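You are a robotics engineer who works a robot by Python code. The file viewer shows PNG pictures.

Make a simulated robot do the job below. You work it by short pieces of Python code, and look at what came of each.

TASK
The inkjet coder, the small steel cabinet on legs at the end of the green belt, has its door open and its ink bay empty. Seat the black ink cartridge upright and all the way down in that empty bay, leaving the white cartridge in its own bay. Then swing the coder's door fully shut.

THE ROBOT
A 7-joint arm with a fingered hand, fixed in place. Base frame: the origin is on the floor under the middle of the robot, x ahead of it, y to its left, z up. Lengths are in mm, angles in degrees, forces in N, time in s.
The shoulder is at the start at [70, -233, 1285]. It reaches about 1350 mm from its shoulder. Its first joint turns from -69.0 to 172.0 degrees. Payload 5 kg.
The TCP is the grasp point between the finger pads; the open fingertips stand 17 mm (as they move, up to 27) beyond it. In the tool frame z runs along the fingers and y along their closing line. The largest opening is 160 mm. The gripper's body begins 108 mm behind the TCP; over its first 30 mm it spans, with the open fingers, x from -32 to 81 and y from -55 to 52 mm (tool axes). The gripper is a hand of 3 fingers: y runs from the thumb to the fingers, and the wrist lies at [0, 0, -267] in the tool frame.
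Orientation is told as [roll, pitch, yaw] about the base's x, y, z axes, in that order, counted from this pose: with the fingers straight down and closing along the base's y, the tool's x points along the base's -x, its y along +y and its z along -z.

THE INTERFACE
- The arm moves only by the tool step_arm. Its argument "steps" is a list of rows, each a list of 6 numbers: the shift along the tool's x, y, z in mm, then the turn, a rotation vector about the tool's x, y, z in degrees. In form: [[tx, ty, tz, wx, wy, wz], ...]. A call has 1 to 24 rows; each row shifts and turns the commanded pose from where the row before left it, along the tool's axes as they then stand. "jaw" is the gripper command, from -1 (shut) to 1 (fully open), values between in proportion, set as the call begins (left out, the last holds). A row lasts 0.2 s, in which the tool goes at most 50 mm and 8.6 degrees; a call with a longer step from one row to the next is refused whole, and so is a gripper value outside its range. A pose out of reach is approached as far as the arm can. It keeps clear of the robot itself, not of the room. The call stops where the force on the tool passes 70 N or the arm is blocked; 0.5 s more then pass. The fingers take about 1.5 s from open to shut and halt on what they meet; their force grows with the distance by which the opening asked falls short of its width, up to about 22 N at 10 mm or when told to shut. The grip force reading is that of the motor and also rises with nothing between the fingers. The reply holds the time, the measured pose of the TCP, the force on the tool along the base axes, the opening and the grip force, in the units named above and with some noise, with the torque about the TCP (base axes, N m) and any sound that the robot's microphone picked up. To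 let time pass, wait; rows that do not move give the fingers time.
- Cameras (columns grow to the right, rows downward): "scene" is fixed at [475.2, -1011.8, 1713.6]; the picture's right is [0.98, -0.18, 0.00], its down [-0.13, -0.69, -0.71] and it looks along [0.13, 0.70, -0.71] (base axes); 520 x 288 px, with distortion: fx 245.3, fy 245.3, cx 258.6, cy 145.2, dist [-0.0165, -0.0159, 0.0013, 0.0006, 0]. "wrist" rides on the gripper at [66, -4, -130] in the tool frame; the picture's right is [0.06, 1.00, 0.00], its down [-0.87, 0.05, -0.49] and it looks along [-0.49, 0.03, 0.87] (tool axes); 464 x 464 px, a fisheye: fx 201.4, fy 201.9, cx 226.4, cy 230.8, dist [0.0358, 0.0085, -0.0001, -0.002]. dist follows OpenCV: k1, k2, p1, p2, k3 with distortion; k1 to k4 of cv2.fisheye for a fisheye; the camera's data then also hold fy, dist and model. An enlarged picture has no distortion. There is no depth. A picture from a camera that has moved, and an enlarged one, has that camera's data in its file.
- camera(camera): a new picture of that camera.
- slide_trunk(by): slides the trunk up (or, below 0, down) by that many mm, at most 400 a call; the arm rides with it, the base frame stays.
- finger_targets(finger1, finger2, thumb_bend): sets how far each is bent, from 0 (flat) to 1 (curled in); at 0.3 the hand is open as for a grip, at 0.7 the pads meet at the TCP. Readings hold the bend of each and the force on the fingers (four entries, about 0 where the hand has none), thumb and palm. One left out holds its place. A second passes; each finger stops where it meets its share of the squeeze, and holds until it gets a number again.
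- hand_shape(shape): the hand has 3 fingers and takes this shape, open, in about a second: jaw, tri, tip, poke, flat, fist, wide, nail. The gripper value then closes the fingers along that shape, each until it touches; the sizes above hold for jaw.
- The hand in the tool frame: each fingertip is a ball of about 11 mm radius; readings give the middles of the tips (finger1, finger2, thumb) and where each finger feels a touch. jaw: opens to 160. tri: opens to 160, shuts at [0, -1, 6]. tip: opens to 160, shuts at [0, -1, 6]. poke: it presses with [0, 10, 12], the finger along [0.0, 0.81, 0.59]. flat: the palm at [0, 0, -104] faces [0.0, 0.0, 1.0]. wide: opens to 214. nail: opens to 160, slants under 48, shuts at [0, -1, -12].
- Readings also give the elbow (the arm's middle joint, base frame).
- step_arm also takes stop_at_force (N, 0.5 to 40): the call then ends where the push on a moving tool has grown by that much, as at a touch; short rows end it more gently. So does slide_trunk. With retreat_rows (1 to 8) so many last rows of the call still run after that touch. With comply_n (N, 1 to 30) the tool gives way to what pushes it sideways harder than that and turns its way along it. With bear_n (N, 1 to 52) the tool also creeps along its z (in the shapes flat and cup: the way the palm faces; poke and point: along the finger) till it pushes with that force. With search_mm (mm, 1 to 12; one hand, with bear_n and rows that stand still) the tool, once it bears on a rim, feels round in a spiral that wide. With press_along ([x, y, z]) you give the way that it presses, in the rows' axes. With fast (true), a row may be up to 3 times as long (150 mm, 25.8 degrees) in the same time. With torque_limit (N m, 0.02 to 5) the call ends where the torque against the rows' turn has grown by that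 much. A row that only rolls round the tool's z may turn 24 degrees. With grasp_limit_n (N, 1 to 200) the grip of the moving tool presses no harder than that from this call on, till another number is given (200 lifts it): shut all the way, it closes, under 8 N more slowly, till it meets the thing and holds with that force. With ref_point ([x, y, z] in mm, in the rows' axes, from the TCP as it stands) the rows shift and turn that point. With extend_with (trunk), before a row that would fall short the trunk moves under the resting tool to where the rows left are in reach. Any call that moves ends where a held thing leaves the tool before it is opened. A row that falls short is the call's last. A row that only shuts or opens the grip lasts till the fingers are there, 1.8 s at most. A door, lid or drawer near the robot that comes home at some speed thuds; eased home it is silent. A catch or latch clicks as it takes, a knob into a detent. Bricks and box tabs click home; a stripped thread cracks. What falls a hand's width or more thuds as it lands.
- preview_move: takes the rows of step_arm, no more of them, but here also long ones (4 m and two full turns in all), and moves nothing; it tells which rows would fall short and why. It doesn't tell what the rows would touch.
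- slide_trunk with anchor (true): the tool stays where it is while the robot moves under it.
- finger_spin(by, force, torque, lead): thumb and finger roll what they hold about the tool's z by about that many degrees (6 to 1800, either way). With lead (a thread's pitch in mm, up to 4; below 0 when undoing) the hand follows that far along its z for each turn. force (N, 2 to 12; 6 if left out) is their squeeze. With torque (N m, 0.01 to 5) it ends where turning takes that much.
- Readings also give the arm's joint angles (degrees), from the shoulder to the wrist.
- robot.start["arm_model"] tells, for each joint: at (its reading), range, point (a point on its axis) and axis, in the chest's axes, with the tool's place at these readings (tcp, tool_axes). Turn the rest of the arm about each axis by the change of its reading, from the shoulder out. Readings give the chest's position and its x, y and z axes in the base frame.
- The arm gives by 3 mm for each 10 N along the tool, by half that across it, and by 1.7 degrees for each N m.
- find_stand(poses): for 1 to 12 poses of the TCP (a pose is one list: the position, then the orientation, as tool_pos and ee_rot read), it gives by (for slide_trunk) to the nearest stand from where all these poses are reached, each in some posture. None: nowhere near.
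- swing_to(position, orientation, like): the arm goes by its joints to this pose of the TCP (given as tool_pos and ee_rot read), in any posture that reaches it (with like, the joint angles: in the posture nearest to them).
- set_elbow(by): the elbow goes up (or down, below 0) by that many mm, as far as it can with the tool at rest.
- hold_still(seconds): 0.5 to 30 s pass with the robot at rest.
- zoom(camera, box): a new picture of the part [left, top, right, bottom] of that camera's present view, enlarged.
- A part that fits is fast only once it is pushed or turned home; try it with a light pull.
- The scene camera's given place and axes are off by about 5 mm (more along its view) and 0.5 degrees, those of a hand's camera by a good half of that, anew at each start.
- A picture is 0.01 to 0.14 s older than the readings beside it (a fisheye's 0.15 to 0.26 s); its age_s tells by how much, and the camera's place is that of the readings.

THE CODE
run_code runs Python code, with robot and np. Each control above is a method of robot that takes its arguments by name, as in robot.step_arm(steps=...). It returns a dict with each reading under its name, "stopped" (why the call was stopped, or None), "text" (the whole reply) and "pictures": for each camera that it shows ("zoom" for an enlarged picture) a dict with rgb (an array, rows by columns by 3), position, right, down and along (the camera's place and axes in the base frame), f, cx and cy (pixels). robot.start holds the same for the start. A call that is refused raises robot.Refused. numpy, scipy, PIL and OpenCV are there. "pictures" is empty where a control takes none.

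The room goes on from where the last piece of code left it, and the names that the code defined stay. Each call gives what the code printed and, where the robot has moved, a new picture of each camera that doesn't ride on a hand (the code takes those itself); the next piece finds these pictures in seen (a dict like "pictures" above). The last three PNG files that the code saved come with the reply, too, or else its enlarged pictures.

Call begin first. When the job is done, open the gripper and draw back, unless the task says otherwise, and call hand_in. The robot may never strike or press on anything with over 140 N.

Request:
begin()

```text
The code runs in /workdir/runs/start0.
t: 0.0
tool_pos: [449.4, -627.6, 1104.5]
ee_rot: [0.0, 0.0, 0.0]
contact_force: [-0.6, -0.1, -0.5]
moment: [0.01, -0.01, 0.01]
width: 159.8
grasp_force: 0.1
shape: jaw
bend: [0.3, 0.3, 0.3]
finger forces: [0.0, 0.1, 0.0, 0.1, 0.0, 0.0]
fingertips: [[15.4, 90.4, 7.1], [-14.6, 89.8, 7.4], [-0.1, -91.9, 4.4]]
joint angles: [9.3, 130.5, -20.3, 126.0, -58.7, 26.8, 32.9]
elbow: [46.9, -666.7, 1641.1]
trunk travel left (down, up): [-675.0, 265.0]
chest position: [2.7, -7.4, 1284.2]
chest axes: [[1.0, 0.0004, -0.0017], [-0.0004, 1.0, 0.0056], [0.0017, -0.0056, 1.0]]
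at 0 s; pictures: scene
```

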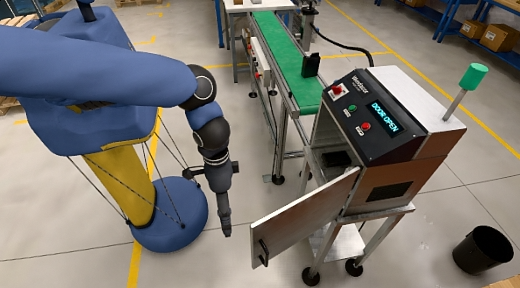

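```python
import json
from PIL import Image
print(robot.start.keys())
print(robot.start['text'])
print(robot.start['arm_model'])
r=robot.camera(camera='wrist')
p=r['pictures']['wrist']
print({k:v for k,v in p.items() if k!='rgb'})
Image.fromarray(p['rgb']).resize((928,928),Image.LANCZOS).save('w.png')
r=robot.zoom(camera='scene',box=[230,0,480,288])
p=r['pictures']['zoom']
print({k:v for k,v in p.items() if k!='rgb'}, p['rgb'].shape)
Image.fromarray(p['rgb']).save('z1.png')
r=robot.zoom(camera='scene',box=[280,30,380,130])
p=r['pictures']['zoom']
print({k:v for k,v in p.items() if k!='rgb'}, p['rgb'].shape)
Image.fromarray(p['rgb']).save('z2.png')
```

```text
dict_keys(['stopped', 'text', 't', 'tool_pos', 'ee_rot', 'contact_force', 'moment', 'width', 'grasp_force', 'shape', 'bend', 'finger forces', 'fingertips', 'joint angles', 'elbow', 'trunk travel left (down, up)', 'chest position', 'chest axes', 'pictures', 'arm_model'])
t: 0.0
tool_pos: [449.4, -627.6, 1104.5]
ee_rot: [0.0, 0.0, 0.0]
contact_force: [-0.6, -0.1, -0.5]
moment: [0.01, -0.01, 0.01]
width: 159.8
grasp_force: 0.1
shape: jaw
bend: [0.3, 0.3, 0.3]
finger forces: [0.0, 0.1, 0.0, 0.1, 0.0, 0.0]
fingertips: [[15.4, 90.4, 7.1], [-14.6, 89.8, 7.4], [-0.1, -91.9, 4.4]]
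joint angles: [9.3, 130.5, -20.3, 126.0, -58.7, 26.8, 32.9]
elbow: [46.9, -666.7, 1641.1]
trunk travel left (down, up): [-675.0, 265.0]
chest position: [2.7, -7.4, 1284.2]
chest axes: [[1.0, 0.0004, -0.0017], [-0.0004, 1.0, 0.0056], [0.0017, -0.0056, 1.0]]
{'at': [9.29, 130.49, -20.28, 126.03, -58.67, 26.76, 32.9], 'range': [[-66.0, 170.0], [-23.0, 147.0], [-147.0, 147.0], [2.0, 144.0], [-84.0, 84.0], [-115.0, 115.0], [-172.0, 172.0]], 'point': [[67.8, -138.0, 1.4], [67.8, -225.9, 1.9], [50.0, -353.5, 110.6], [44.9, -659.5, 360.1], [421.8, -576.2, 180.2], [445.0, -612.7, 96.5], [445.2, -613.3, 41.5]], 'axis': [[0.0, -1.0, 0.0056], [-0.9866, -0.0009, -0.1631], [-0.1059, -0.7569, 0.6448], [0.2256, 0.6133, 0.757], [0.4839, -0.7449, 0.4593], [0.8395, 0.5433, -0.0035], [0.0026, -0.0104, -0.9999]], 'slides': [False, False, False, False, False, False, False], 'tcp': [445.7, -615.5, -170.2], 'tool_axes': [[-1.0, -0.0002, -0.0026], [-0.0002, 0.9999, -0.0104], [0.0026, -0.0104, -0.9999]]}
{'position': array([ 381.8, -631.2, 1234.2]), 'right': array([-0.0615,  0.9981,  0.0011]), 'down': array([0.8701, 0.053 , 0.49  ]), 'along': array([ 0.4889,  0.031 , -0.8718]), 'f': 201.4, 'cx': 226.4, 'cy': 230.8, 'fy': 201.9, 'dist': array([ 0.0358,  0.0085, -0.0001, -0.002 ]), 'model': 'fisheye', 'age_s': 0.208}
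{'position': array([  475.2, -1011.8,  1713.6]), 'right': array([ 0.9827, -0.185 ,  0.    ]), 'down': array([-0.1305, -0.6932, -0.7088]), 'along': array([ 0.1311,  0.6966, -0.7054]), 'f': 234.9, 'cx': 247.2, 'cy': 146.4, 'age_s': 0.1} (289, 520, 3)
{'position': array([  475.2, -1011.8,  1713.6]), 'right': array([ 0.9827, -0.185 ,  0.    ]), 'down': array([-0.1305, -0.6932, -0.7088]), 'along': array([ 0.1311,  0.6966, -0.7054]), 'f': 697.4, 'cx': 54.9, 'cy': 332.0, 'age_s': 0.1} (289, 520, 3)
at 0 s; pictures: w.png, z1.png, z2.png
```

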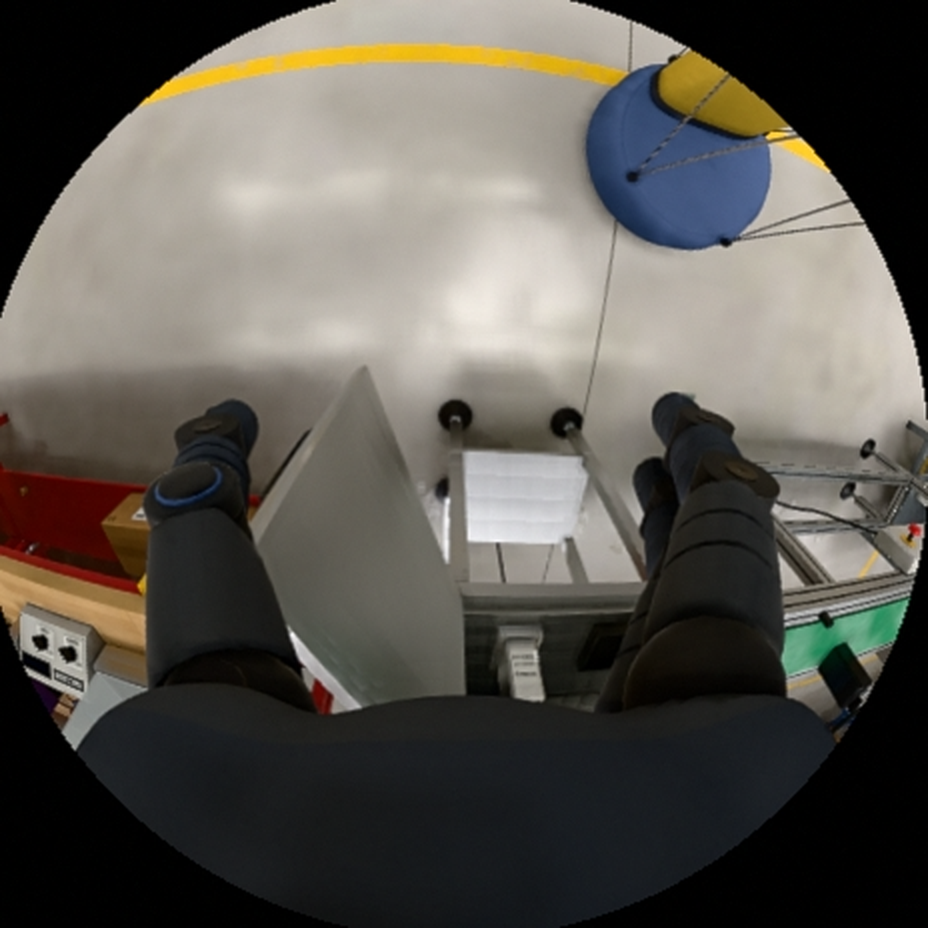

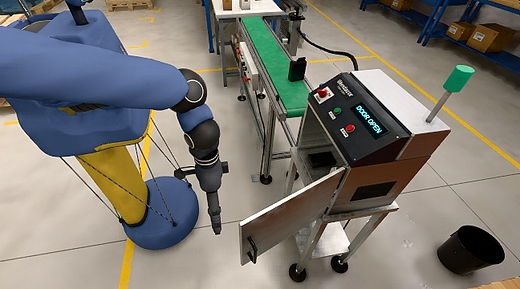

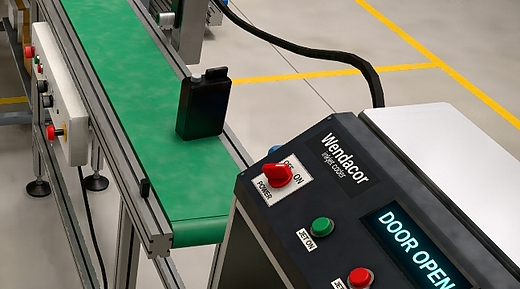

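```python
import cv2
from scipy.spatial.transform import Rotation as Rot
R0=np.diag([-1.,1,-1])
def Rof(e): return Rot.from_euler('xyz',e,degrees=True).as_matrix()@R0
def eof(R): return Rot.from_matrix(R@R0.T).as_euler('xyz',degrees=True)
S={'r':robot.start}
def show(r,extra=()):
    S['r']=r
    print('stop:',r['stopped'],'| t',r['t'],'pos',r['tool_pos'],'rot',r['ee_rot'],'F',r['contact_force'],'M',r['moment'],'w',r['width'],'g',r['grasp_force'])
    print('   q',r['joint angles'],'elbow',r['elbow'],'trunk',r['trunk travel left (down, up)'])
    for k in extra: print('  ',k,r.get(k))
    for l in r['text'].split('\n'):
        if not any(l.startswith(k) for k in ['t:','tool_pos','ee_rot','contact_force','moment','width','grasp_force','shape','bend','finger forces','fingertips','joint angles','elbow','trunk travel','chest']): print('   >',l)
PICS={}
def save(p,name,scale=1):
    PICS[name]=dict(p,scale=scale)
    im=Image.fromarray(p['rgb'])
    if scale!=1: im=im.resize((int(im.width*scale),int(im.height*scale)),Image.LANCZOS)
    im.save(name+'.png')
def cam(c,name,scale=2):
    p=robot.camera(camera=c)['pictures'][c]; save(p,name,scale); return p
def zoom(c,box,name,scale=2):
    p=robot.zoom(camera=c,box=box)['pictures']['zoom']; save(p,name,scale); return p
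def ray(name,u,v):
    p=PICS[name]; s=p['scale']
    u=(u+.5)/s-.5; v=(v+.5)/s-.5
    K=np.array([[p['f'],0,p['cx']],[0,p.get('fy',p['f']),p['cy']],[0,0,1.]])
    pt=np.array([[[u,v]]],float)
    if p.get('model')=='fisheye':
        x=(u-p['cx'])/p['f']; y=(v-p['cy'])/p['fy']; rd=np.hypot(x,y); th=rd; k=p['dist']
        for _ in range(30): th=rd/(1+k[0]*th**2+k[1]*th**4+k[2]*th**6+k[3]*th**8)
        d=np.array([np.sin(th)*x/rd,np.sin(th)*y/rd,np.cos(th)])
    elif 'dist' in p:
        x,y=cv2.undistortPoints(pt,K,np.array(p['dist']))[0,0]; d=np.array([x,y,1])
    else: d=np.array([(u-p['cx'])/p['f'],(v-p['cy'])/p['f'],1])
    d=d[0]*np.array(p['right'])+d[1]*np.array(p['down'])+d[2]*np.array(p['along'])
    return np.array(p['position'],float),d/np.linalg.norm(d)
def proj(name,P):
    p=PICS[name]; s=p['scale']
    d=np.array(P,float)-p['position']; c=np.array([d@p['right'],d@p['down'],d@p['along']])
    if p.get('model')=='fisheye':
        r=np.hypot(c[0],c[1]); th=np.arctan2(r,c[2]); k=p['dist']
        rd=th*(1+k[0]*th**2+k[1]*th**4+k[2]*th**6+k[3]*th**8)
        u=p['cx']+p['f']*rd*c[0]/r; v=p['cy']+p['fy']*rd*c[1]/r
    elif 'dist' in p:
        K=np.array([[p['f'],0,p['cx']],[0,p.get('fy',p['f']),p['cy']],[0,0,1.]])
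        u,v=cv2.projectPoints(c[None],np.zeros(3),np.zeros(3),K,np.array(p['dist']))[0][0,0]
    else: u=p['cx']+p['f']*c[0]/c[2]; v=p['cy']+p['f']*c[1]/c[2]
    return np.array([(u+.5)*s-.5,(v+.5)*s-.5])
def tri(*obs):
    A=np.zeros((3,3)); b=np.zeros(3); rs=[ray(*o) for o in obs]
    for o,d in rs:
        M=np.eye(3)-np.outer(d,d); A+=M; b+=M@o
    P=np.linalg.solve(A,b)
    return P.round(1),[round(float(np.linalg.norm(np.cross(P-o,d))),1) for o,d in rs]
def hit(name,u,v,axis,val):
    o,d=ray(name,u,v); return (o+d*(val-o[axis])/d[axis]).round(1)
zoom('scene',[270,42,356,90],'s_cart')
zoom('scene',[270,120,400,192],'s_bay')
zoom('scene',[220,150,420,288],'s_door')
```

```text
at 0 s; pictures: s_cart.png, s_bay.png, s_door.png
```

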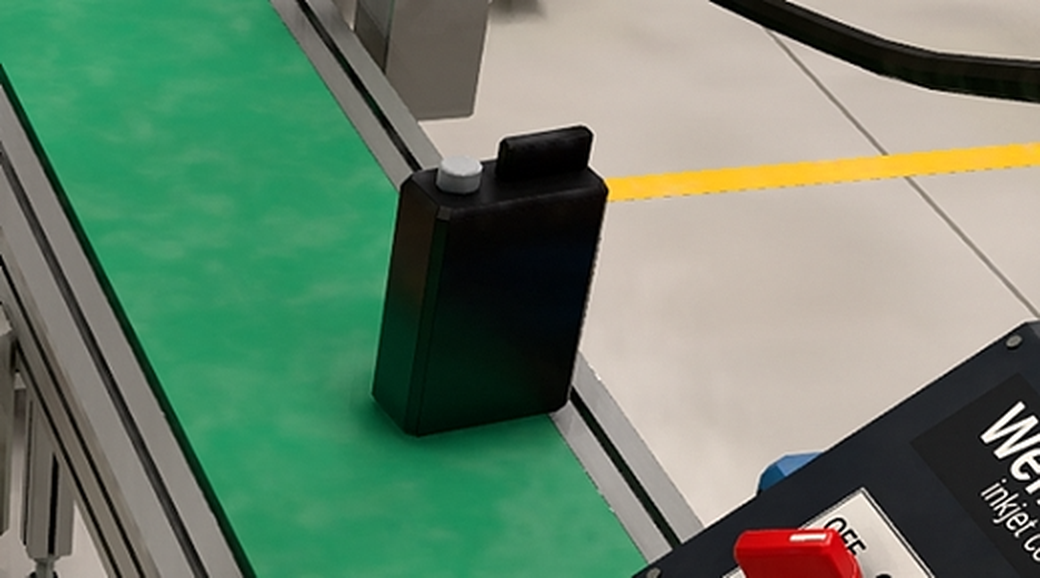

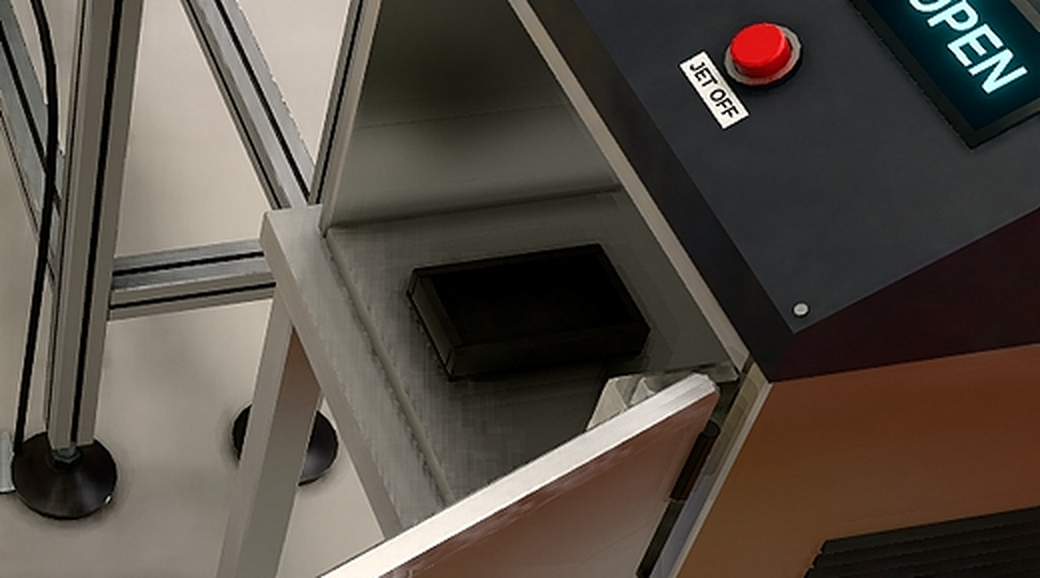

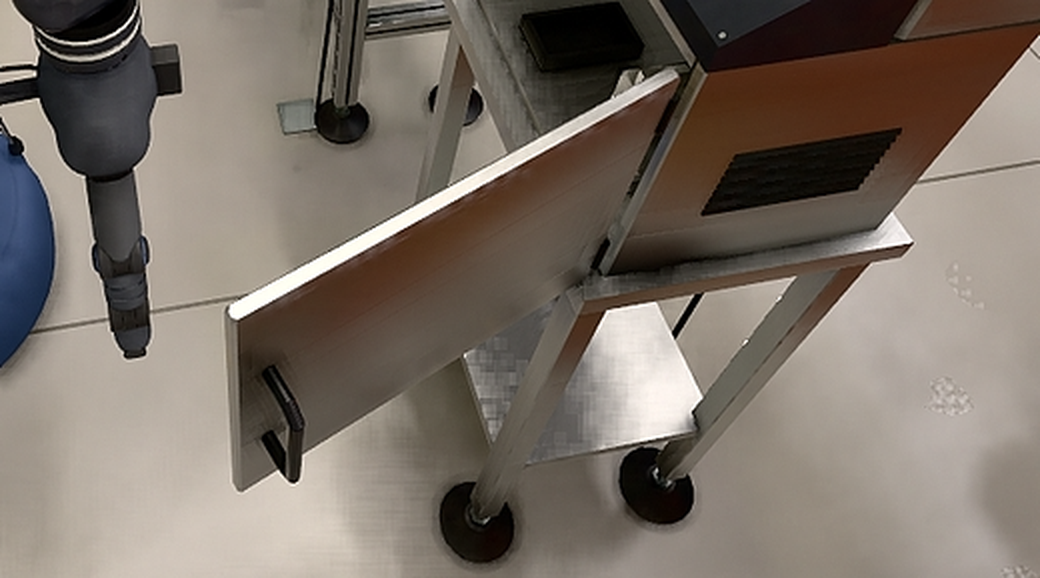

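```python
cam('wrist','w0')
zoom('wrist',[200,270,330,370],'w0z')
print('door corner',tri(('w0',365,367),('s_door',232,310)))
print('foot R',tri(('w0',455,415),('s_door',478,522)))
print('foot L',tri(('w0',566,422),('s_door',456,100)))
print('cart top',tri(('w0',862,690),('s_cart',500,180)))
print('door hinge bottom',tri(('w0',462,598),('s_door',600,270)))
```

```text
door corner (array([ 484.7, -669.1, 1008.4]), [36.8, 36.8])
foot R (array([ 877.2, -588.6,   67.7]), [11.0, 11.0])
foot L (array([ 623.7, -519.4,  980. ]), [126.2, 126.2])
cart top (array([1095.9,  428.9, 1002. ]), [0.1, 0.1])
door hinge bottom (array([ 901.7, -576.7,  782.9]), [10.6, 10.6])
at 0 s; pictures: w0.png, w0z.png
```

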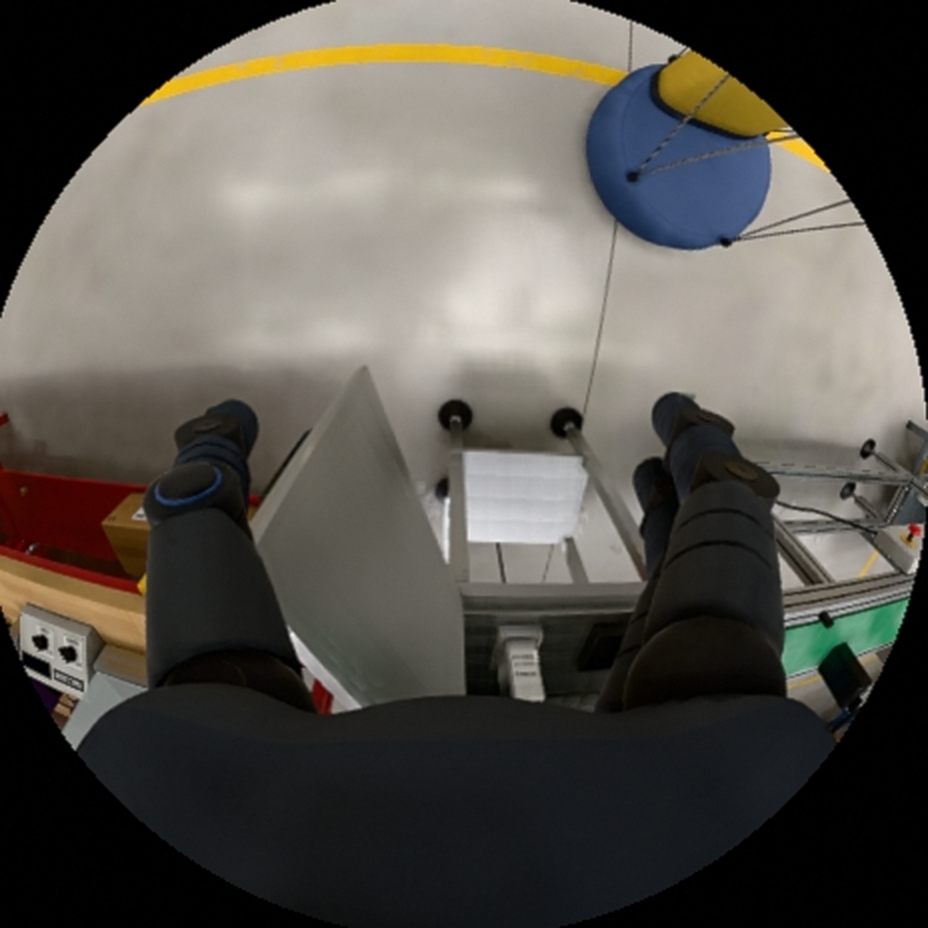

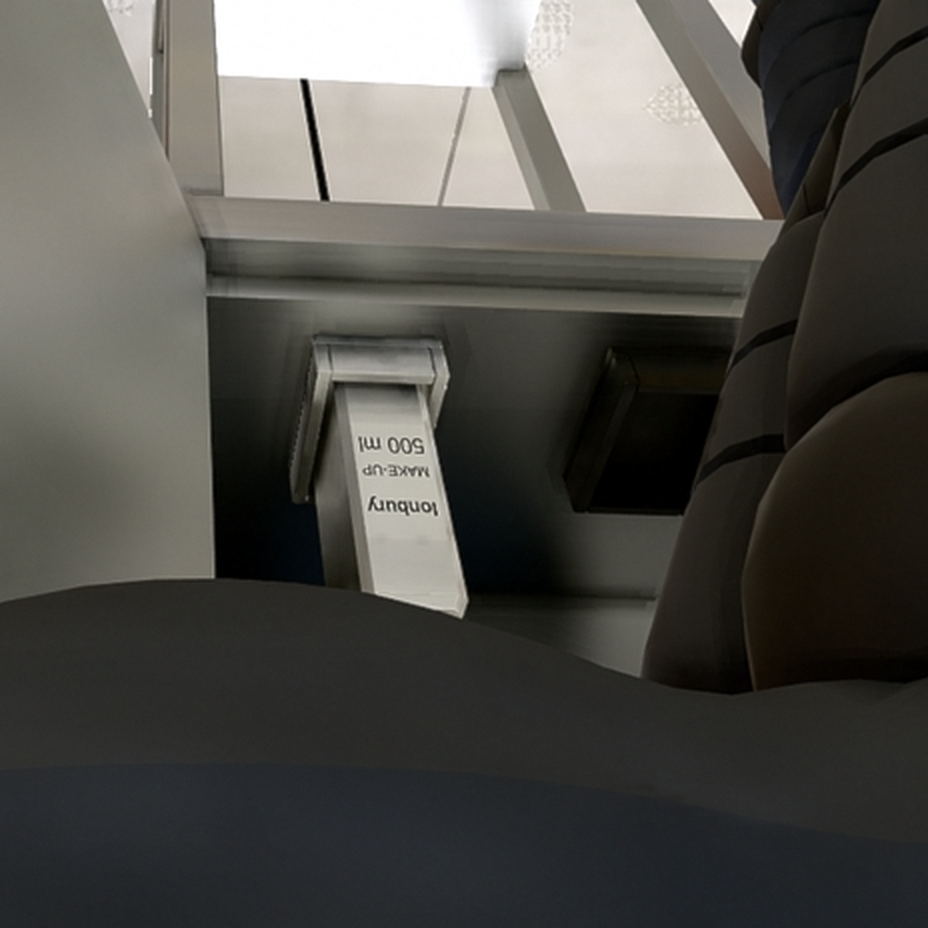

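```python
print('door bottom corner',tri(('w0',365,367),('s_door',240,490)))
print('bay near-right bottom corner',tri(('w0z',612,348),('s_bay',452,380)))
print('bay far-right top corner',tri(('w0z',577,510),('s_bay',648,325)))
print('cart',tri(('w0',828,652),('s_cart',400,425)))
def Rh(yaw=0,down=0,up=True):
    z=np.array([np.cos(np.radians(down))*np.cos(np.radians(yaw)),np.cos(np.radians(down))*np.sin(np.radians(yaw)),-np.sin(np.radians(down))])
    y=np.array([np.sin(np.radians(yaw)),-np.cos(np.radians(yaw)),0])*(1 if up else -1)
    return np.column_stack([np.cross(y,z),y,z])
def cur():
    r=S['r']; return np.array(r['tool_pos'],float),Rof(r['ee_rot'])
def rows_to(P,R,step=40,rstep=7,start=None):
    p0,Ra=start if start else cur()
    P=np.array(P,float); R=Ra if R is None else R
    rv=Rot.from_matrix(Ra.T@R).as_rotvec()
    n=max(1,int(np.ceil(max(np.linalg.norm(P-p0)/step,np.degrees(np.linalg.norm(rv))/rstep))))
    rows=[];Rc=Ra
    for i in range(n):
        rows.append([float(v) for v in list(Rc.T@(P-p0)/n)+list(np.degrees(rv)/n)])
        Rc=Rc@Rot.from_rotvec(rv/n).as_matrix()
    return rows
def pose(P,R): return [float(v) for v in list(P)+list(eof(R))]
for up in (True,False):
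  for dn in (0,15,30):
    print(up,dn,eof(Rh(0,dn,up)).round(1),robot.find_stand(poses=[pose([600,-420,950],Rh(0,dn,up)),pose([960,-400,880],Rh(0,dn,up)),pose([900,100,930],Rh(0,dn,up))])['text'])
print(robot.preview_move(steps=rows_to([550,-420,1050],Rh(0,20),step=100,rstep=20))['text'])
```

```text
door bottom corner (array([ 508.6, -717.8,  814.3]), [3.6, 3.6])
bay near-right bottom corner (array([ 930.4, -342.2,  815.6]), [8.0, 8.0])
bay far-right top corner (array([1050.3, -340.4,  837.5]), [8.3, 8.3])
cart (array([1025.7,  316.1,  907.3]), [18.0, 18.0])
solution.py:74: UserWarning: Gimbal lock detected. Setting third angle to zero since it is not possible to uniquely determine all angles.
code4:25: UserWarning: Gimbal lock detected. Setting third angle to zero since it is not possible to uniquely determine all angles.
  print(up,dn,eof(Rh(0,dn,up)).round(1),robot.find_stand(poses=[pose([600,-420,950],Rh(0,dn,up)),pose([960,-400,880],Rh(0,dn,up)),pose([900,100,930],Rh(0,dn,up))])['text'])
True 0 [180.  90.   0.] by: 0.0
True 15 [  0.  75. 180.] by: 0.0
True 30 [  0.  60. 180.] by: 100.0
False 0 [  0. -90.   0.] by: 0.0
False 15 [  0. -75.   0.] by: 0.0
False 30 [  0. -60.   0.] by: 100.0
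would fall short: row 3, 4, 5, 6, 7, 8, 9 (row 3: joint 2, 4 at its end (1 is at the shoulder); short by 5.0 mm and 3.0 degrees; the last pose is in reach with the trunk moved by 150.0 mm; with extend_with the robot looks for a place from which the rows are in reach)
fingertips at the last pose, as now bent (base frame): [[561.0, -509.0, 1064.0], [550.0, -509.0, 1036.0], [554.0, -327.0, 1051.0]]
at 0 s; pictures: scene
```

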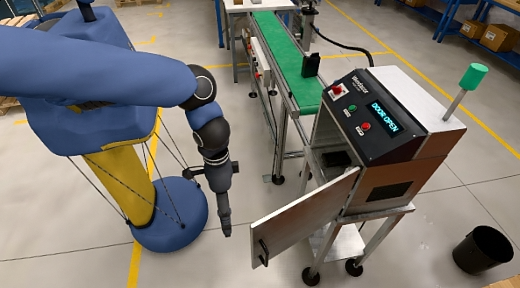

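```python
import warnings; warnings.filterwarnings('ignore')
from scipy.optimize import least_squares
AM=robot.start['arm_model']; q0=np.array(AM['at']); LIM=np.array(AM['range'])
PT=np.array(AM['point']); AX=np.array(AM['axis']); AX/=np.linalg.norm(AX,axis=1)[:,None]
def fk(q,dz=0,full=False):
    R=np.eye(3);t=np.zeros(3);pts=[]
    for i in range(7):
        pts.append(R@PT[i]+t)
        Ri=Rot.from_rotvec(AX[i]*np.radians(q[i]-q0[i])).as_matrix()
        t=t+R@(PT[i]-Ri@PT[i]); R=R@Ri
    C=np.array(robot.start['chest axes']).T; c=np.array(robot.start['chest position'])+[0,0,dz]
    P=C@(R@np.array(AM['tcp'])+t)+c; Rt=C@R@np.array(AM['tool_axes']).T
    if full: return P,Rt,np.array([C@p+c for p in pts])
    return P,Rt
print(fk(q0))
def ik(P,R,qi,dz=0,w=0.02):
    def f(q):
        p,r=fk(q,dz); return np.r_[p-P,300*Rot.from_matrix(R.T@r).as_rotvec(),w*(q-qi)]
    s=least_squares(f,np.clip(qi,LIM[:,0]+3,LIM[:,1]-3),bounds=(LIM[:,0]+2,LIM[:,1]-2))
    return s.x,np.linalg.norm(s.fun[:6])
rng=np.random.default_rng(0)
for P,R in [([600,-380,1000],Rh(0,15)),([970,-310,920],Rh(0,10)),([950,200,980],Rh(0,10))]:
    print(P)
    for k in range(10):
        q,e=ik(np.array(P,float),R,rng.uniform(LIM[:,0],LIM[:,1]))
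        if e<1: print(q.round(0),fk(q,full=True)[2][3].round(0))
```

```text
(array([ 448.35686, -621.7686 , 1109.79551]), array([[-1.00000434e+00, -6.17640000e-04,  9.04330000e-04],
       [-5.85440000e-04,  9.99958160e-01, -4.79952000e-03],
       [-9.01120000e-04, -4.80022000e-03, -9.99962660e-01]]))
[600, -380, 1000]
[970, -310, 920]
[ 49.  54. -75. 105.  26. -44. 152.] [ 349. -664. 1053.]
[ 14.  21. -10. 105.   1. -38. 112.] [ 235. -425.  782.]
[ 22. -21.  33. 105. -25. -43.  73.] [296. -51. 802.]
[  80.   53. -119.  104.   35.  -50.  170.] [ 430. -659. 1205.]
[950, 200, 980]
[  84.    8. -108.   93.  -15.  -84. -147.] [ 628. -276. 1218.]
[  80.    9. -110.   92.   30.  -83.  170.] [ 619. -284. 1171.]
[  80.    9. -110.   92.   30.  -83.  170.] [ 619. -284. 1171.]
[ 22. -21. -34.  91.  47. -30.  65.] [292. -12. 817.]
[ 22. -21. -34.  91.  47. -30.  65.] [292. -12. 817.]
[ 22. -21. -34.  91.  47. -30.  65.] [292. -12. 817.]
at 0 s; pictures: none, as the robot has not moved
```

```python
show(robot.slide_trunk(by=200))
def dzc(): return 265-S['r']['trunk travel left (down, up)'][1]
print(dzc())
for P,R in [([600,-350,1100],Rh(0,20)),([650,-350,1000],Rh(0,15)),([970,-310,920],Rh(0,10)),([700,-50,1050],Rh(10,10)),([950,200,980],Rh(0,10))]:
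    print(P)
    for k in range(10):
        q,e=ik(np.array(P,float),R,np.array([0,20,-10,110,0,-30,110])+rng.normal(0,25,7),dz=200)
        if e<2: print(q.round(0),fk(q,200,full=True)[2][3].round(0))
```

```text
stop: None | t 3.0 pos [450.6, -630.1, 1304.2] rot [0.1, 0.1, 0.0] F [0.0, -0.5, -0.1] M [-0.01, -0.01, -0.02] w 159.8 g 0.0
   q [9.3, 130.5, -20.3, 126.0, -58.7, 26.9, 32.9] elbow [51.4, -665.9, 1843.3] trunk [-875.0, 65.0]
200.0
[600, -350, 1100]
[650, -350, 1000]
[-21.  45. -19. 128.  27. -31. 118.] [ -41. -620. 1091.]
[-25.  29.  -4. 128.  10. -30. 113.] [-100. -505. 1022.]
[-23.  38. -12. 128.  20. -30. 116.] [ -72. -572. 1059.]
[-17.  51. -27. 128.  34. -31. 120.] [  -7. -657. 1122.]
[-25.  22.   2. 129.   2. -29. 111.] [-113. -445.  997.]
[-25.  18.   5. 129.  -2. -29. 110.] [-117. -410.  984.]
[-22.   5.  15. 128. -17. -30. 105.] [-108. -290.  954.]
[-25.  20.   3. 129.   0. -29. 110.] [-115. -429.  991.]
[-25.  24.  -0. 129.   5. -29. 112.] [-110. -465. 1005.]
[-24.  32.  -6. 128.  13. -30. 114.] [ -93. -526. 1033.]
[970, -310, 920]
[ 13.  26. -25.  89.  15. -19. 118.] [ 215. -466.  993.]
[  8.   5.   4.  89.  -5. -17.  95.] [ 189. -282.  937.]
[ 14. -15.  31.  88. -24. -22.  73.] [ 236. -106.  962.]
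[ 12.  24. -22.  89.  13. -18. 116.] [ 209. -450.  984.]
[ 13.  27. -27.  89.  16. -19. 119.] [ 217. -472.  997.]
[  8.   5.   4.  89.  -5. -17.  95.] [ 190. -281.  937.]
[  9.   3.   6.  89.  -7. -17.  93.] [ 191. -265.  936.]
[  8.   6.   3.  89.  -4. -17.  96.] [ 189. -290.  937.]
[  8.   5.   4.  89.  -5. -17.  95.] [ 190. -281.  937.]
[  8.  11.  -4.  89.   0. -17. 101.] [ 189. -335.  944.]
[700, -50, 1050]
[-14.   1. -20. 127.  12. -32.  82.] [ -31. -231.  931.]
[-18. -17.  -5. 127.  -8. -32.  74.] [-60. -61. 965.]
[ -1.  22. -42. 126.  37. -35.  91.] [  85. -422.  955.]
[ -7.  15. -33. 126.  28. -33.  87.] [  32. -356.  937.]
[ -9.  11. -29. 126.  23. -33.  86.] [  13. -326.  933.]
[-15.  -2. -18. 127.   9. -32.  81.] [ -38. -207.  933.]
[-17. -13.  -9. 127.  -3. -32.  76.] [ -58. -104.  952.]
[-12.   7. -25. 126.  18. -32.  84.] [  -9. -285.  930.]
[-13.   3. -21. 127.  13. -32.  82.] [ -26. -245.  930.]
[-17.  -8. -12. 127.   2. -32.  78.] [ -52. -146.  942.]
[950, 200, 980]
[ 16. -19. -31.  77.  37. -14.  78.] [243. -35. 987.]
[ 14. -21. -27.  77.  34. -12.  75.] [231. -16. 991.]
[ 15. -19. -30.  77.  36. -13.  78.] [242. -33. 987.]
[ 14. -21. -27.  77.  34. -12.  75.] [231. -16. 991.]
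[ 29.  -4. -60.  74.  53. -31. 101.] [ 361. -162. 1008.]
[ 27.  -5. -56.  74.  52. -28.  99.] [ 346. -150. 1001.]
[ 18. -15. -36.  76.  41. -16.  83.] [263. -64. 984.]
[ 25.  -8. -50.  75.  49. -25.  94.] [ 322. -129.  992.]
[ 15. -19. -31.  77.  37. -13.  78.] [242. -34. 987.]
[ 14. -21. -27.  77.  34. -12.  75.] [231. -16. 991.]
at 3 s; pictures: scene
```

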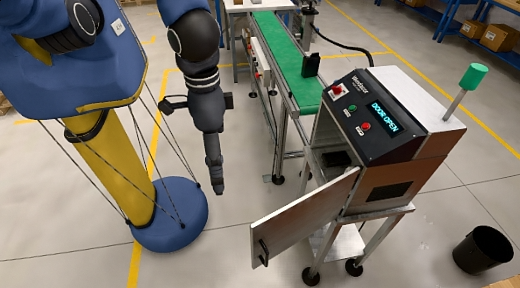

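```python
qc=np.array(S['r']['joint angles'])
P=np.array([680,-370,1120.]);R=Rh(0,20)
q,e=ik(P,R,np.array([-10,50,-25,128,25,-35,115]),dz=200); print(q.round(1),e)
for s in np.linspace(0,1,11):
    p,r,pts=fk(qc+(q-qc)*s,200,True); print(round(s,1),p.round(0),r[:,2].round(2),'wr',pts[5].round(0),'el',pts[3].round(0))
```

```text
[-11.3  61.6 -18.9 136.5  17.4 -49.4 139.3] 0.00973683591263711
0.0 [ 448. -622. 1310.] [-0. -0. -1.] wr [ 448. -621. 1577.] el [  48. -669. 1841.]
0.1 [ 498. -585. 1252.] [ 0.13  0.08 -0.99] wr [ 464. -607. 1515.] el [  68. -708. 1787.]
0.2 [ 545. -538. 1206.] [ 0.26  0.18 -0.95] wr [ 474. -586. 1459.] el [  84. -741. 1728.]
0.3 [ 586. -487. 1174.] [ 0.4   0.28 -0.87] wr [ 480. -561. 1407.] el [  97. -766. 1665.]
0.4 [ 621. -439. 1156.] [ 0.53  0.35 -0.77] wr [ 481. -533. 1362.] el [ 104. -783. 1599.]
0.5 [ 650. -398. 1148.] [ 0.64  0.39 -0.66] wr [ 479. -503. 1324.] el [ 107. -793. 1531.]
0.6 [ 673. -369. 1148.] [ 0.75  0.39 -0.54] wr [ 473. -473. 1291.] el [ 105. -795. 1462.]
0.7 [ 688. -354. 1150.] [ 0.84  0.34 -0.43] wr [ 465. -444. 1265.] el [  98. -788. 1394.]
0.8 [ 695. -351. 1148.] [ 0.9   0.25 -0.35] wr [ 455. -416. 1243.] el [  87. -774. 1328.]
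0.9 [ 693. -358. 1139.] [ 0.94  0.13 -0.32] wr [ 443. -392. 1225.] el [  71. -751. 1265.]
1.0 [ 680. -370. 1120.] [ 0.94 -0.   -0.34] wr [ 429. -370. 1211.] el [  51. -722. 1205.]
at 3 s; pictures: none, as the robot has not moved
```

```python
r=robot.swing_to(position=[660,-350,1130],orientation=[float(v) for v in eof(Rh(0,20))],like=[-15,55,-19,136,17,-48,132]); show(r)
cam('wrist','w1')
```

```text
stop: None | t 10.2 pos [659.8, -350.5, 1130.3] rot [-0.1, 69.9, -180.1] F [0.5, 0.3, -0.1] M [0.01, 0.0, 0.02] w 159.9 g 0.0
   q [-13.8, 54.8, -15.1, 140.2, 16.6, -52.6, 132.0] elbow [26.2, -687.1, 1154.3] trunk [-875.0, 65.0]
at 10 s; pictures: scene, w1.png
```

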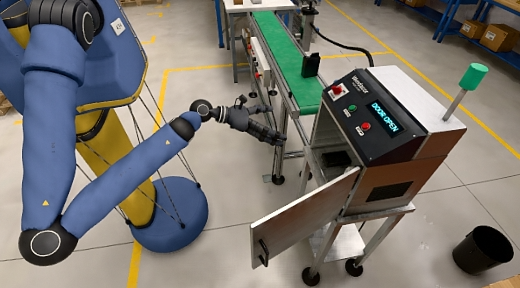

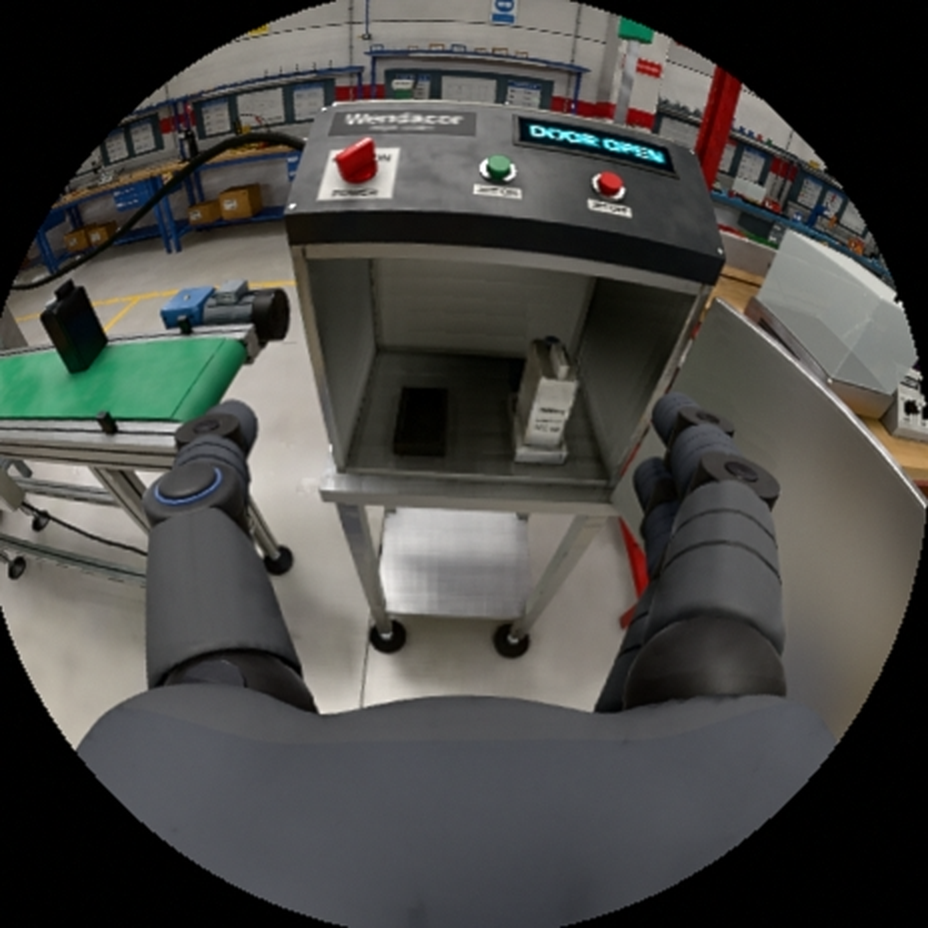

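```python
zoom('wrist',[185,160,295,250],'w1bay')
zoom('wrist',[135,90,375,270],'w1cab')
zoom('wrist',[10,130,70,195],'w1cart')
```

```text
at 10 s; pictures: w1bay.png, w1cab.png, w1cart.png
```

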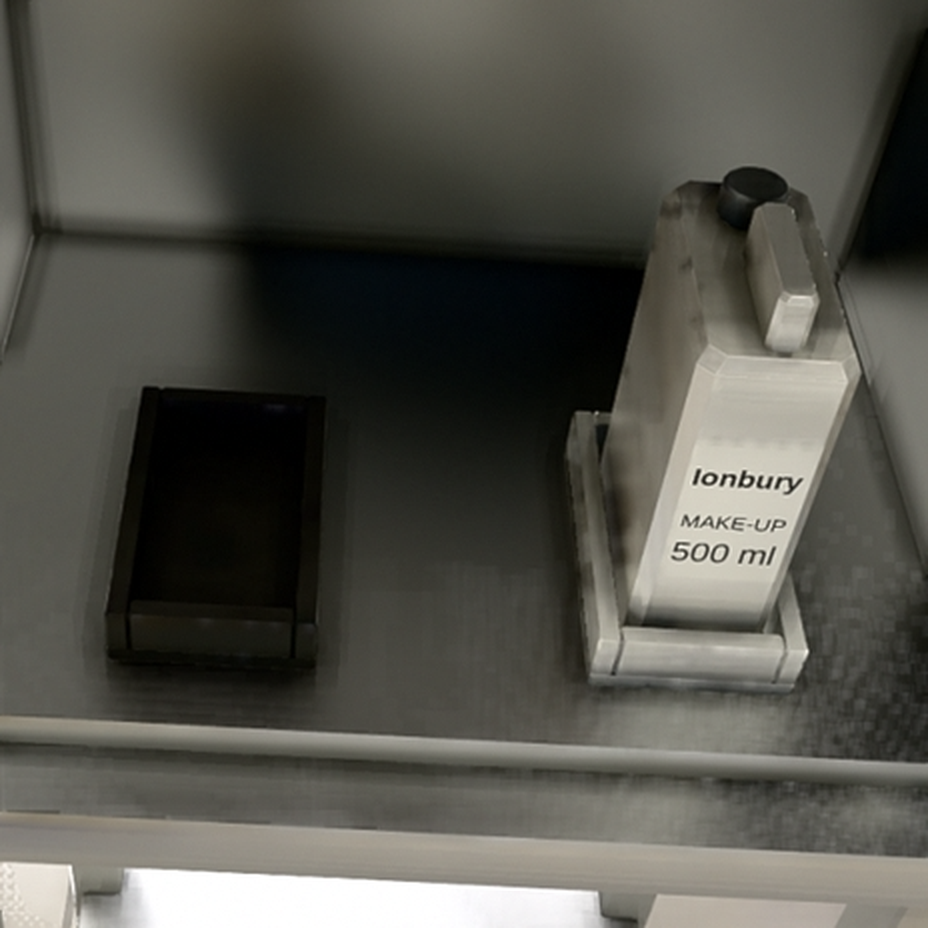

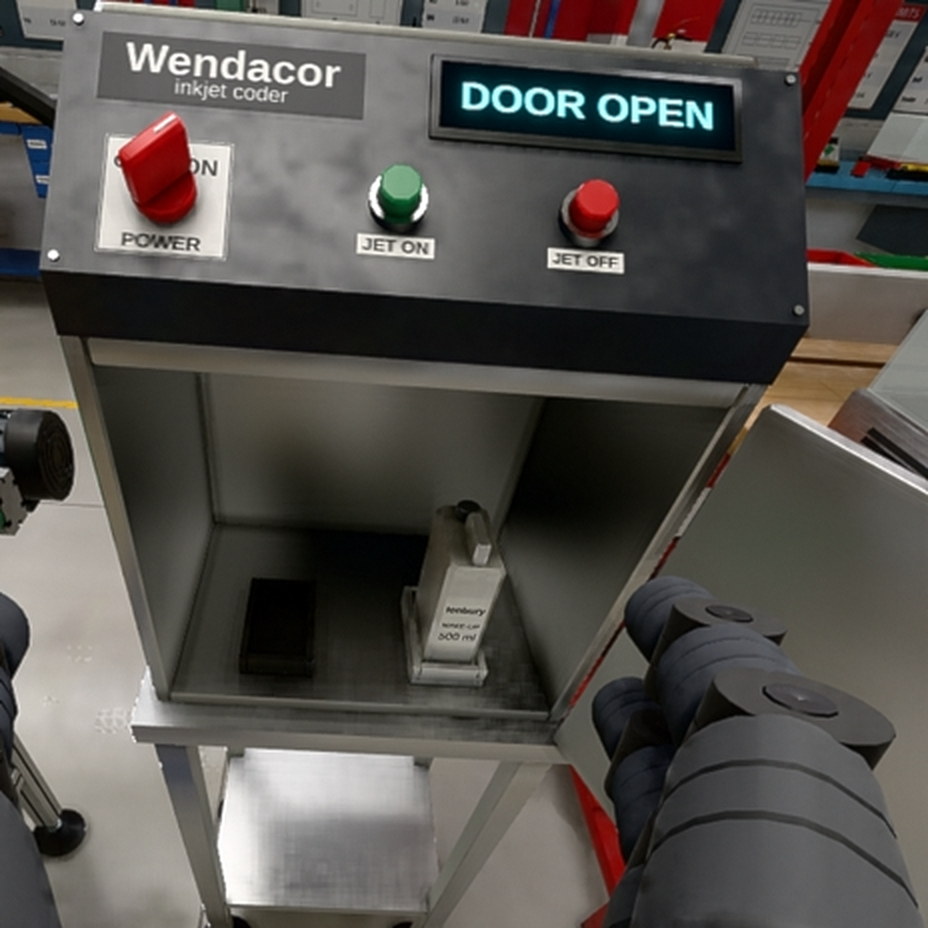

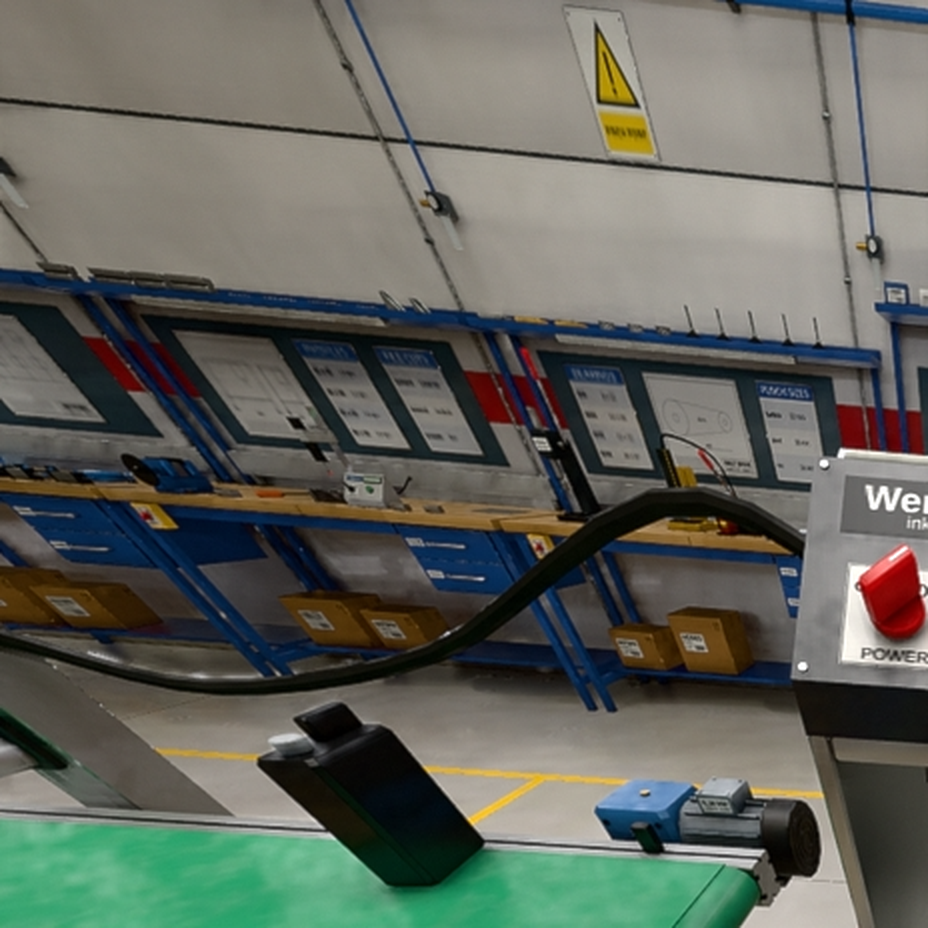

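```python
print('black cap',tri(('w1cart',290,740),('s_cart',460,165)))
print('black near bottom corner',tri(('w1cart',432,884),('s_cart',415,435)))
print('black far bottom corner',tri(('w1cart',484,845),('s_cart',566,410)))
print('bay FR bottom',tri(('w1bay',315,668),('s_bay',452,380)),tri(('w1bay',315,668),('w0z',612,348)))
print('bay FL top',tri(('w1bay',107,613),('s_bay',413,270)))
print('bay BL top',tri(('w1bay',143,387),('s_bay',598,244)))
print('bay BR top',tri(('w1bay',326,397),('s_bay',648,325)))
print('cab floor FL',tri(('w1cab',170,695),('s_bay',328,230)))
print('cab top FR',tri(('w1cab',765,384),('s_bay',772,381)))
print('door top hinge',tri(('w1cab',775,407),('s_bay',700,375)))
print('door top free',tri(('w1',925,497),('s_door',235,308)))
```

```text
black cap (array([1053.5,  372. , 1032.5]), [8.2, 8.2])
black near bottom corner (array([1040.6,  353.1,  887.3]), [7.6, 7.6])
black far bottom corner (array([1132.5,  363.8,  886.4]), [8.3, 8.3])
bay FR bottom (array([ 918.8, -350.4,  833.8]), [5.4, 5.4]) (array([ 926. , -351.6,  815.4]), [1.8, 1.8])
bay FL top (array([ 917.8, -281.2,  855.6]), [5.0, 5.0])
bay BL top (array([1038.8, -279.5,  852. ]), [5.5, 5.5])
bay BR top (array([1037. , -348.8,  854.5]), [5.8, 5.8])
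cab floor FL (array([ 888.5, -220. ,  833.1]), [5.9, 5.9])
cab top FR (array([ 897.5, -591.2, 1123.1]), [2.6, 2.6])
door top hinge (array([ 870.6, -583.4, 1122.4]), [3.5, 3.5])
door top free (array([ 583.2, -683.8, 1109.9]), [69.8, 69.8])
at 10 s; pictures: none, as the robot has not moved
```

```python
def move(P,R=None,step=40,rstep=7,**kw):
    rows=rows_to(P,R,step,rstep)
    for i in range(0,len(rows),24):
        r=robot.step_arm(steps=rows[i:i+24],**kw); S['r']=r
        if r['stopped']: break
    show(r); return r
def prev(P,R=None,start=None):
    print(robot.preview_move(steps=rows_to(P,R,100,20,start))['text'])
def bright(name,g=0.45,out=None):
    p=PICS[name]; a=(255*(p['rgb']/255.)**g).astype(np.uint8); s=p['scale']
    Image.fromarray(a).resize((int(a.shape[1]*s),int(a.shape[0]*s)),Image.LANCZOS).save((out or name)+'.png')
prev([820,-340,980],Rh(0,15))
move([820,-340,980],Rh(0,15),step=30)
robot.hold_still(seconds=0.5)
cam('wrist','w2')
c=proj('w2',[978,-315,845])/2; print(c)
zoom('wrist',[int(c[0]-50),int(c[1]-50),int(c[0]+50),int(c[1]+50)],'w2bay'); bright('w2bay')
c=proj('w2',[978,-490,900])/2; print(c)
zoom('wrist',[int(c[0]-70),int(c[1]-70),int(c[0]+70),int(c[1]+70)],'w2wh')
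```

```text
every row is in reach
fingertips at the last pose, as now bent (base frame): [[830.0, -430.0, 993.0], [822.0, -430.0, 964.0], [825.0, -248.0, 979.0]]
stop: None | t 12.9 pos [820.5, -340.4, 979.7] rot [-0.2, 75.1, 179.8] F [-0.2, -0.2, 0.1] M [-0.01, -0.03, -0.01] w 159.9 g 0.0
   q [-0.1, 39.2, -24.7, 112.5, 18.0, -32.9, 123.0] elbow [105.3, -576.4, 1039.9] trunk [-875.0, 65.0]
   > joints allow a turn about the tool's z of: [80.0, -320.0]
[208.94843393 218.36810562]
[313.39473597 200.21016555]
at 13 s; pictures: scene, w2.png, w2bay.png, w2wh.png
```

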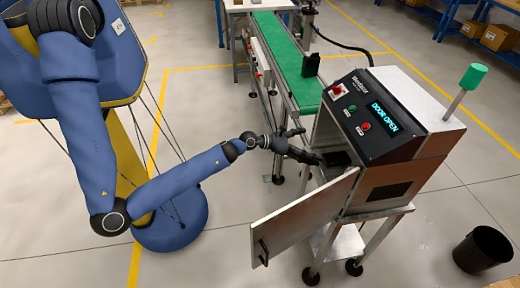

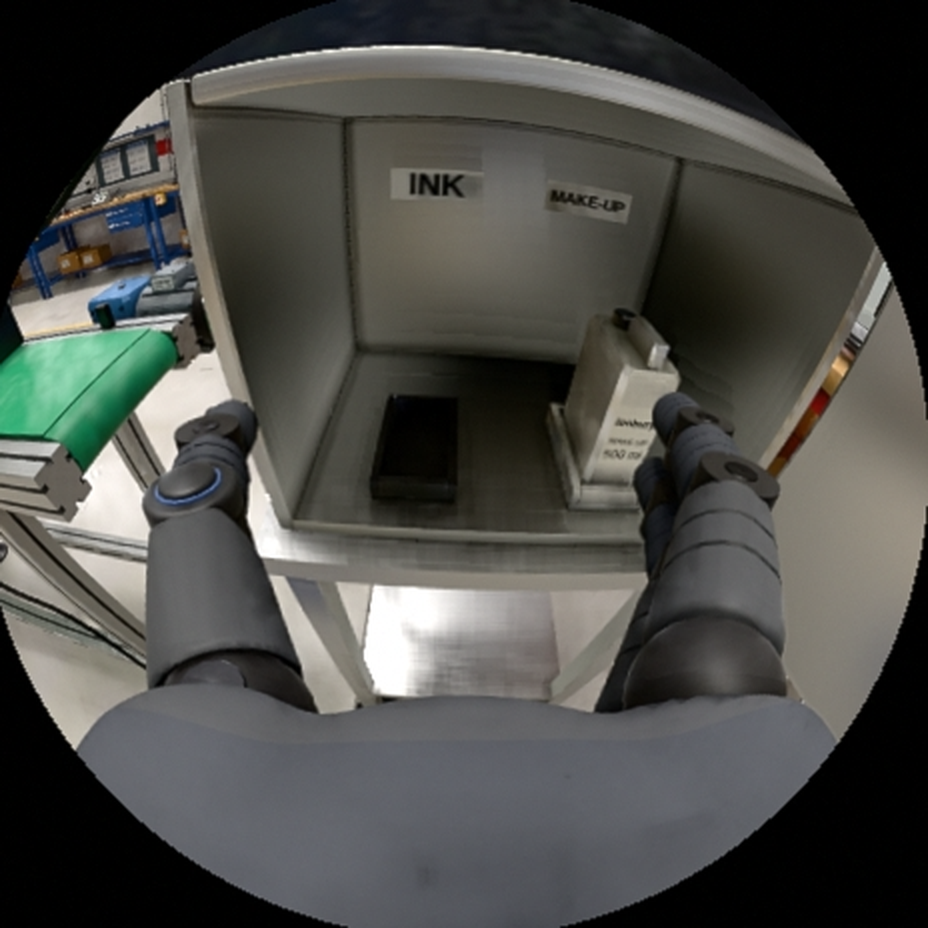

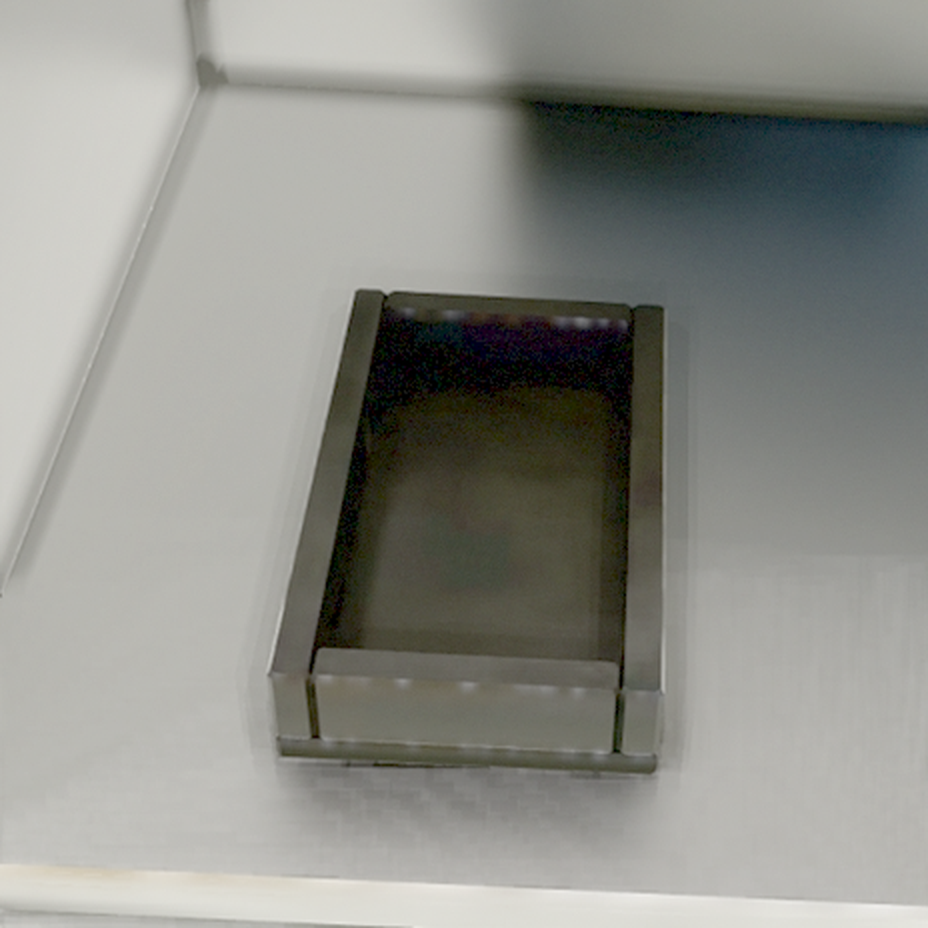

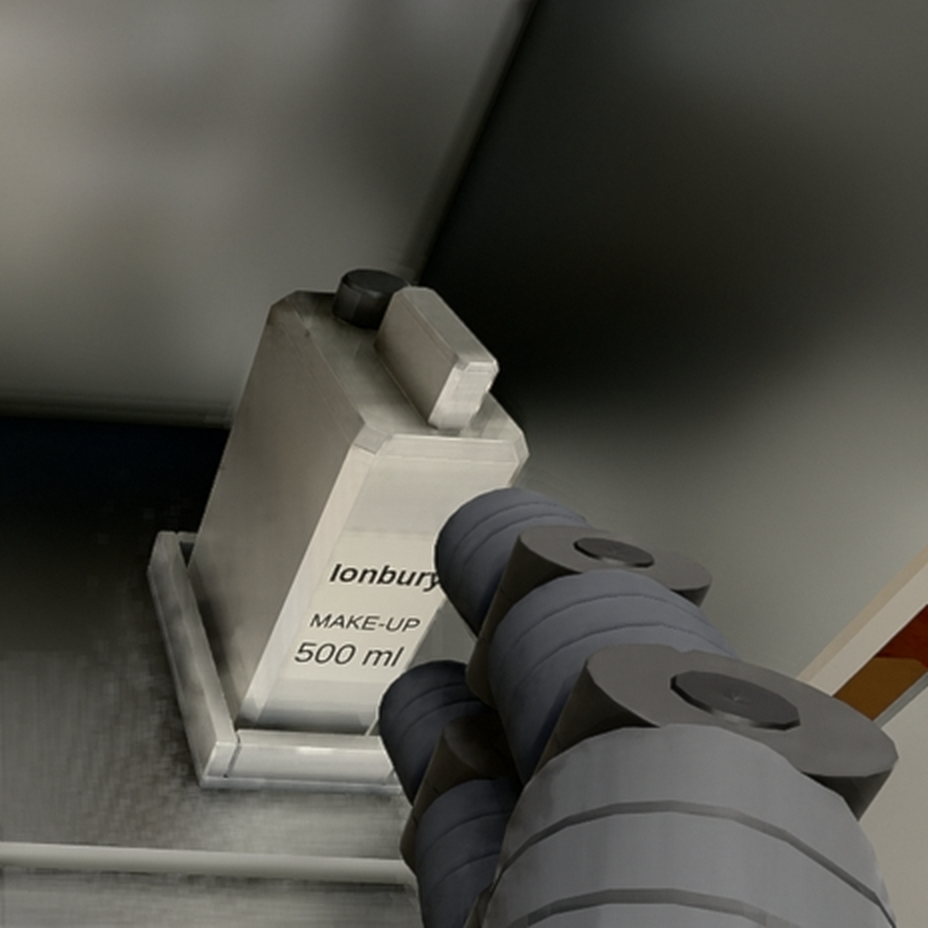

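```python
move([790,-210,1010],Rh(-10,15),step=30)
robot.hold_still(seconds=0.5)
cam('wrist','w3')
def zat(P,h,name,br=False,c_='wrist',ref=None):
    ref=ref or LAST
    c=proj(ref,P)/PICS[ref]['scale']
    zoom(c_,[int(c[0]-h),int(c[1]-h),int(c[0]+h),int(c[1]+h)],name)
    if br: bright(name)
LAST='w3'
zat([978,-315,845],50,'w3bay',True)
zat([978,-490,900],50,'w3wh')
```

```text
stop: None | t 14.9 pos [789.0, -210.2, 1010.6] rot [-0.2, 74.8, 169.9] F [0.4, -1.1, 0.7] M [-0.04, 0.01, -0.01] w 159.9 g 0.0
   q [2.3, 20.0, -33.3, 117.2, 47.4, -40.2, 89.4] elbow [121.2, -408.0, 951.0] trunk [-875.0, 65.0]
   > joints allow a turn about the tool's z of: [90.0, -280.0]
at 15 s; pictures: scene, w3.png, w3bay.png, w3wh.png
```

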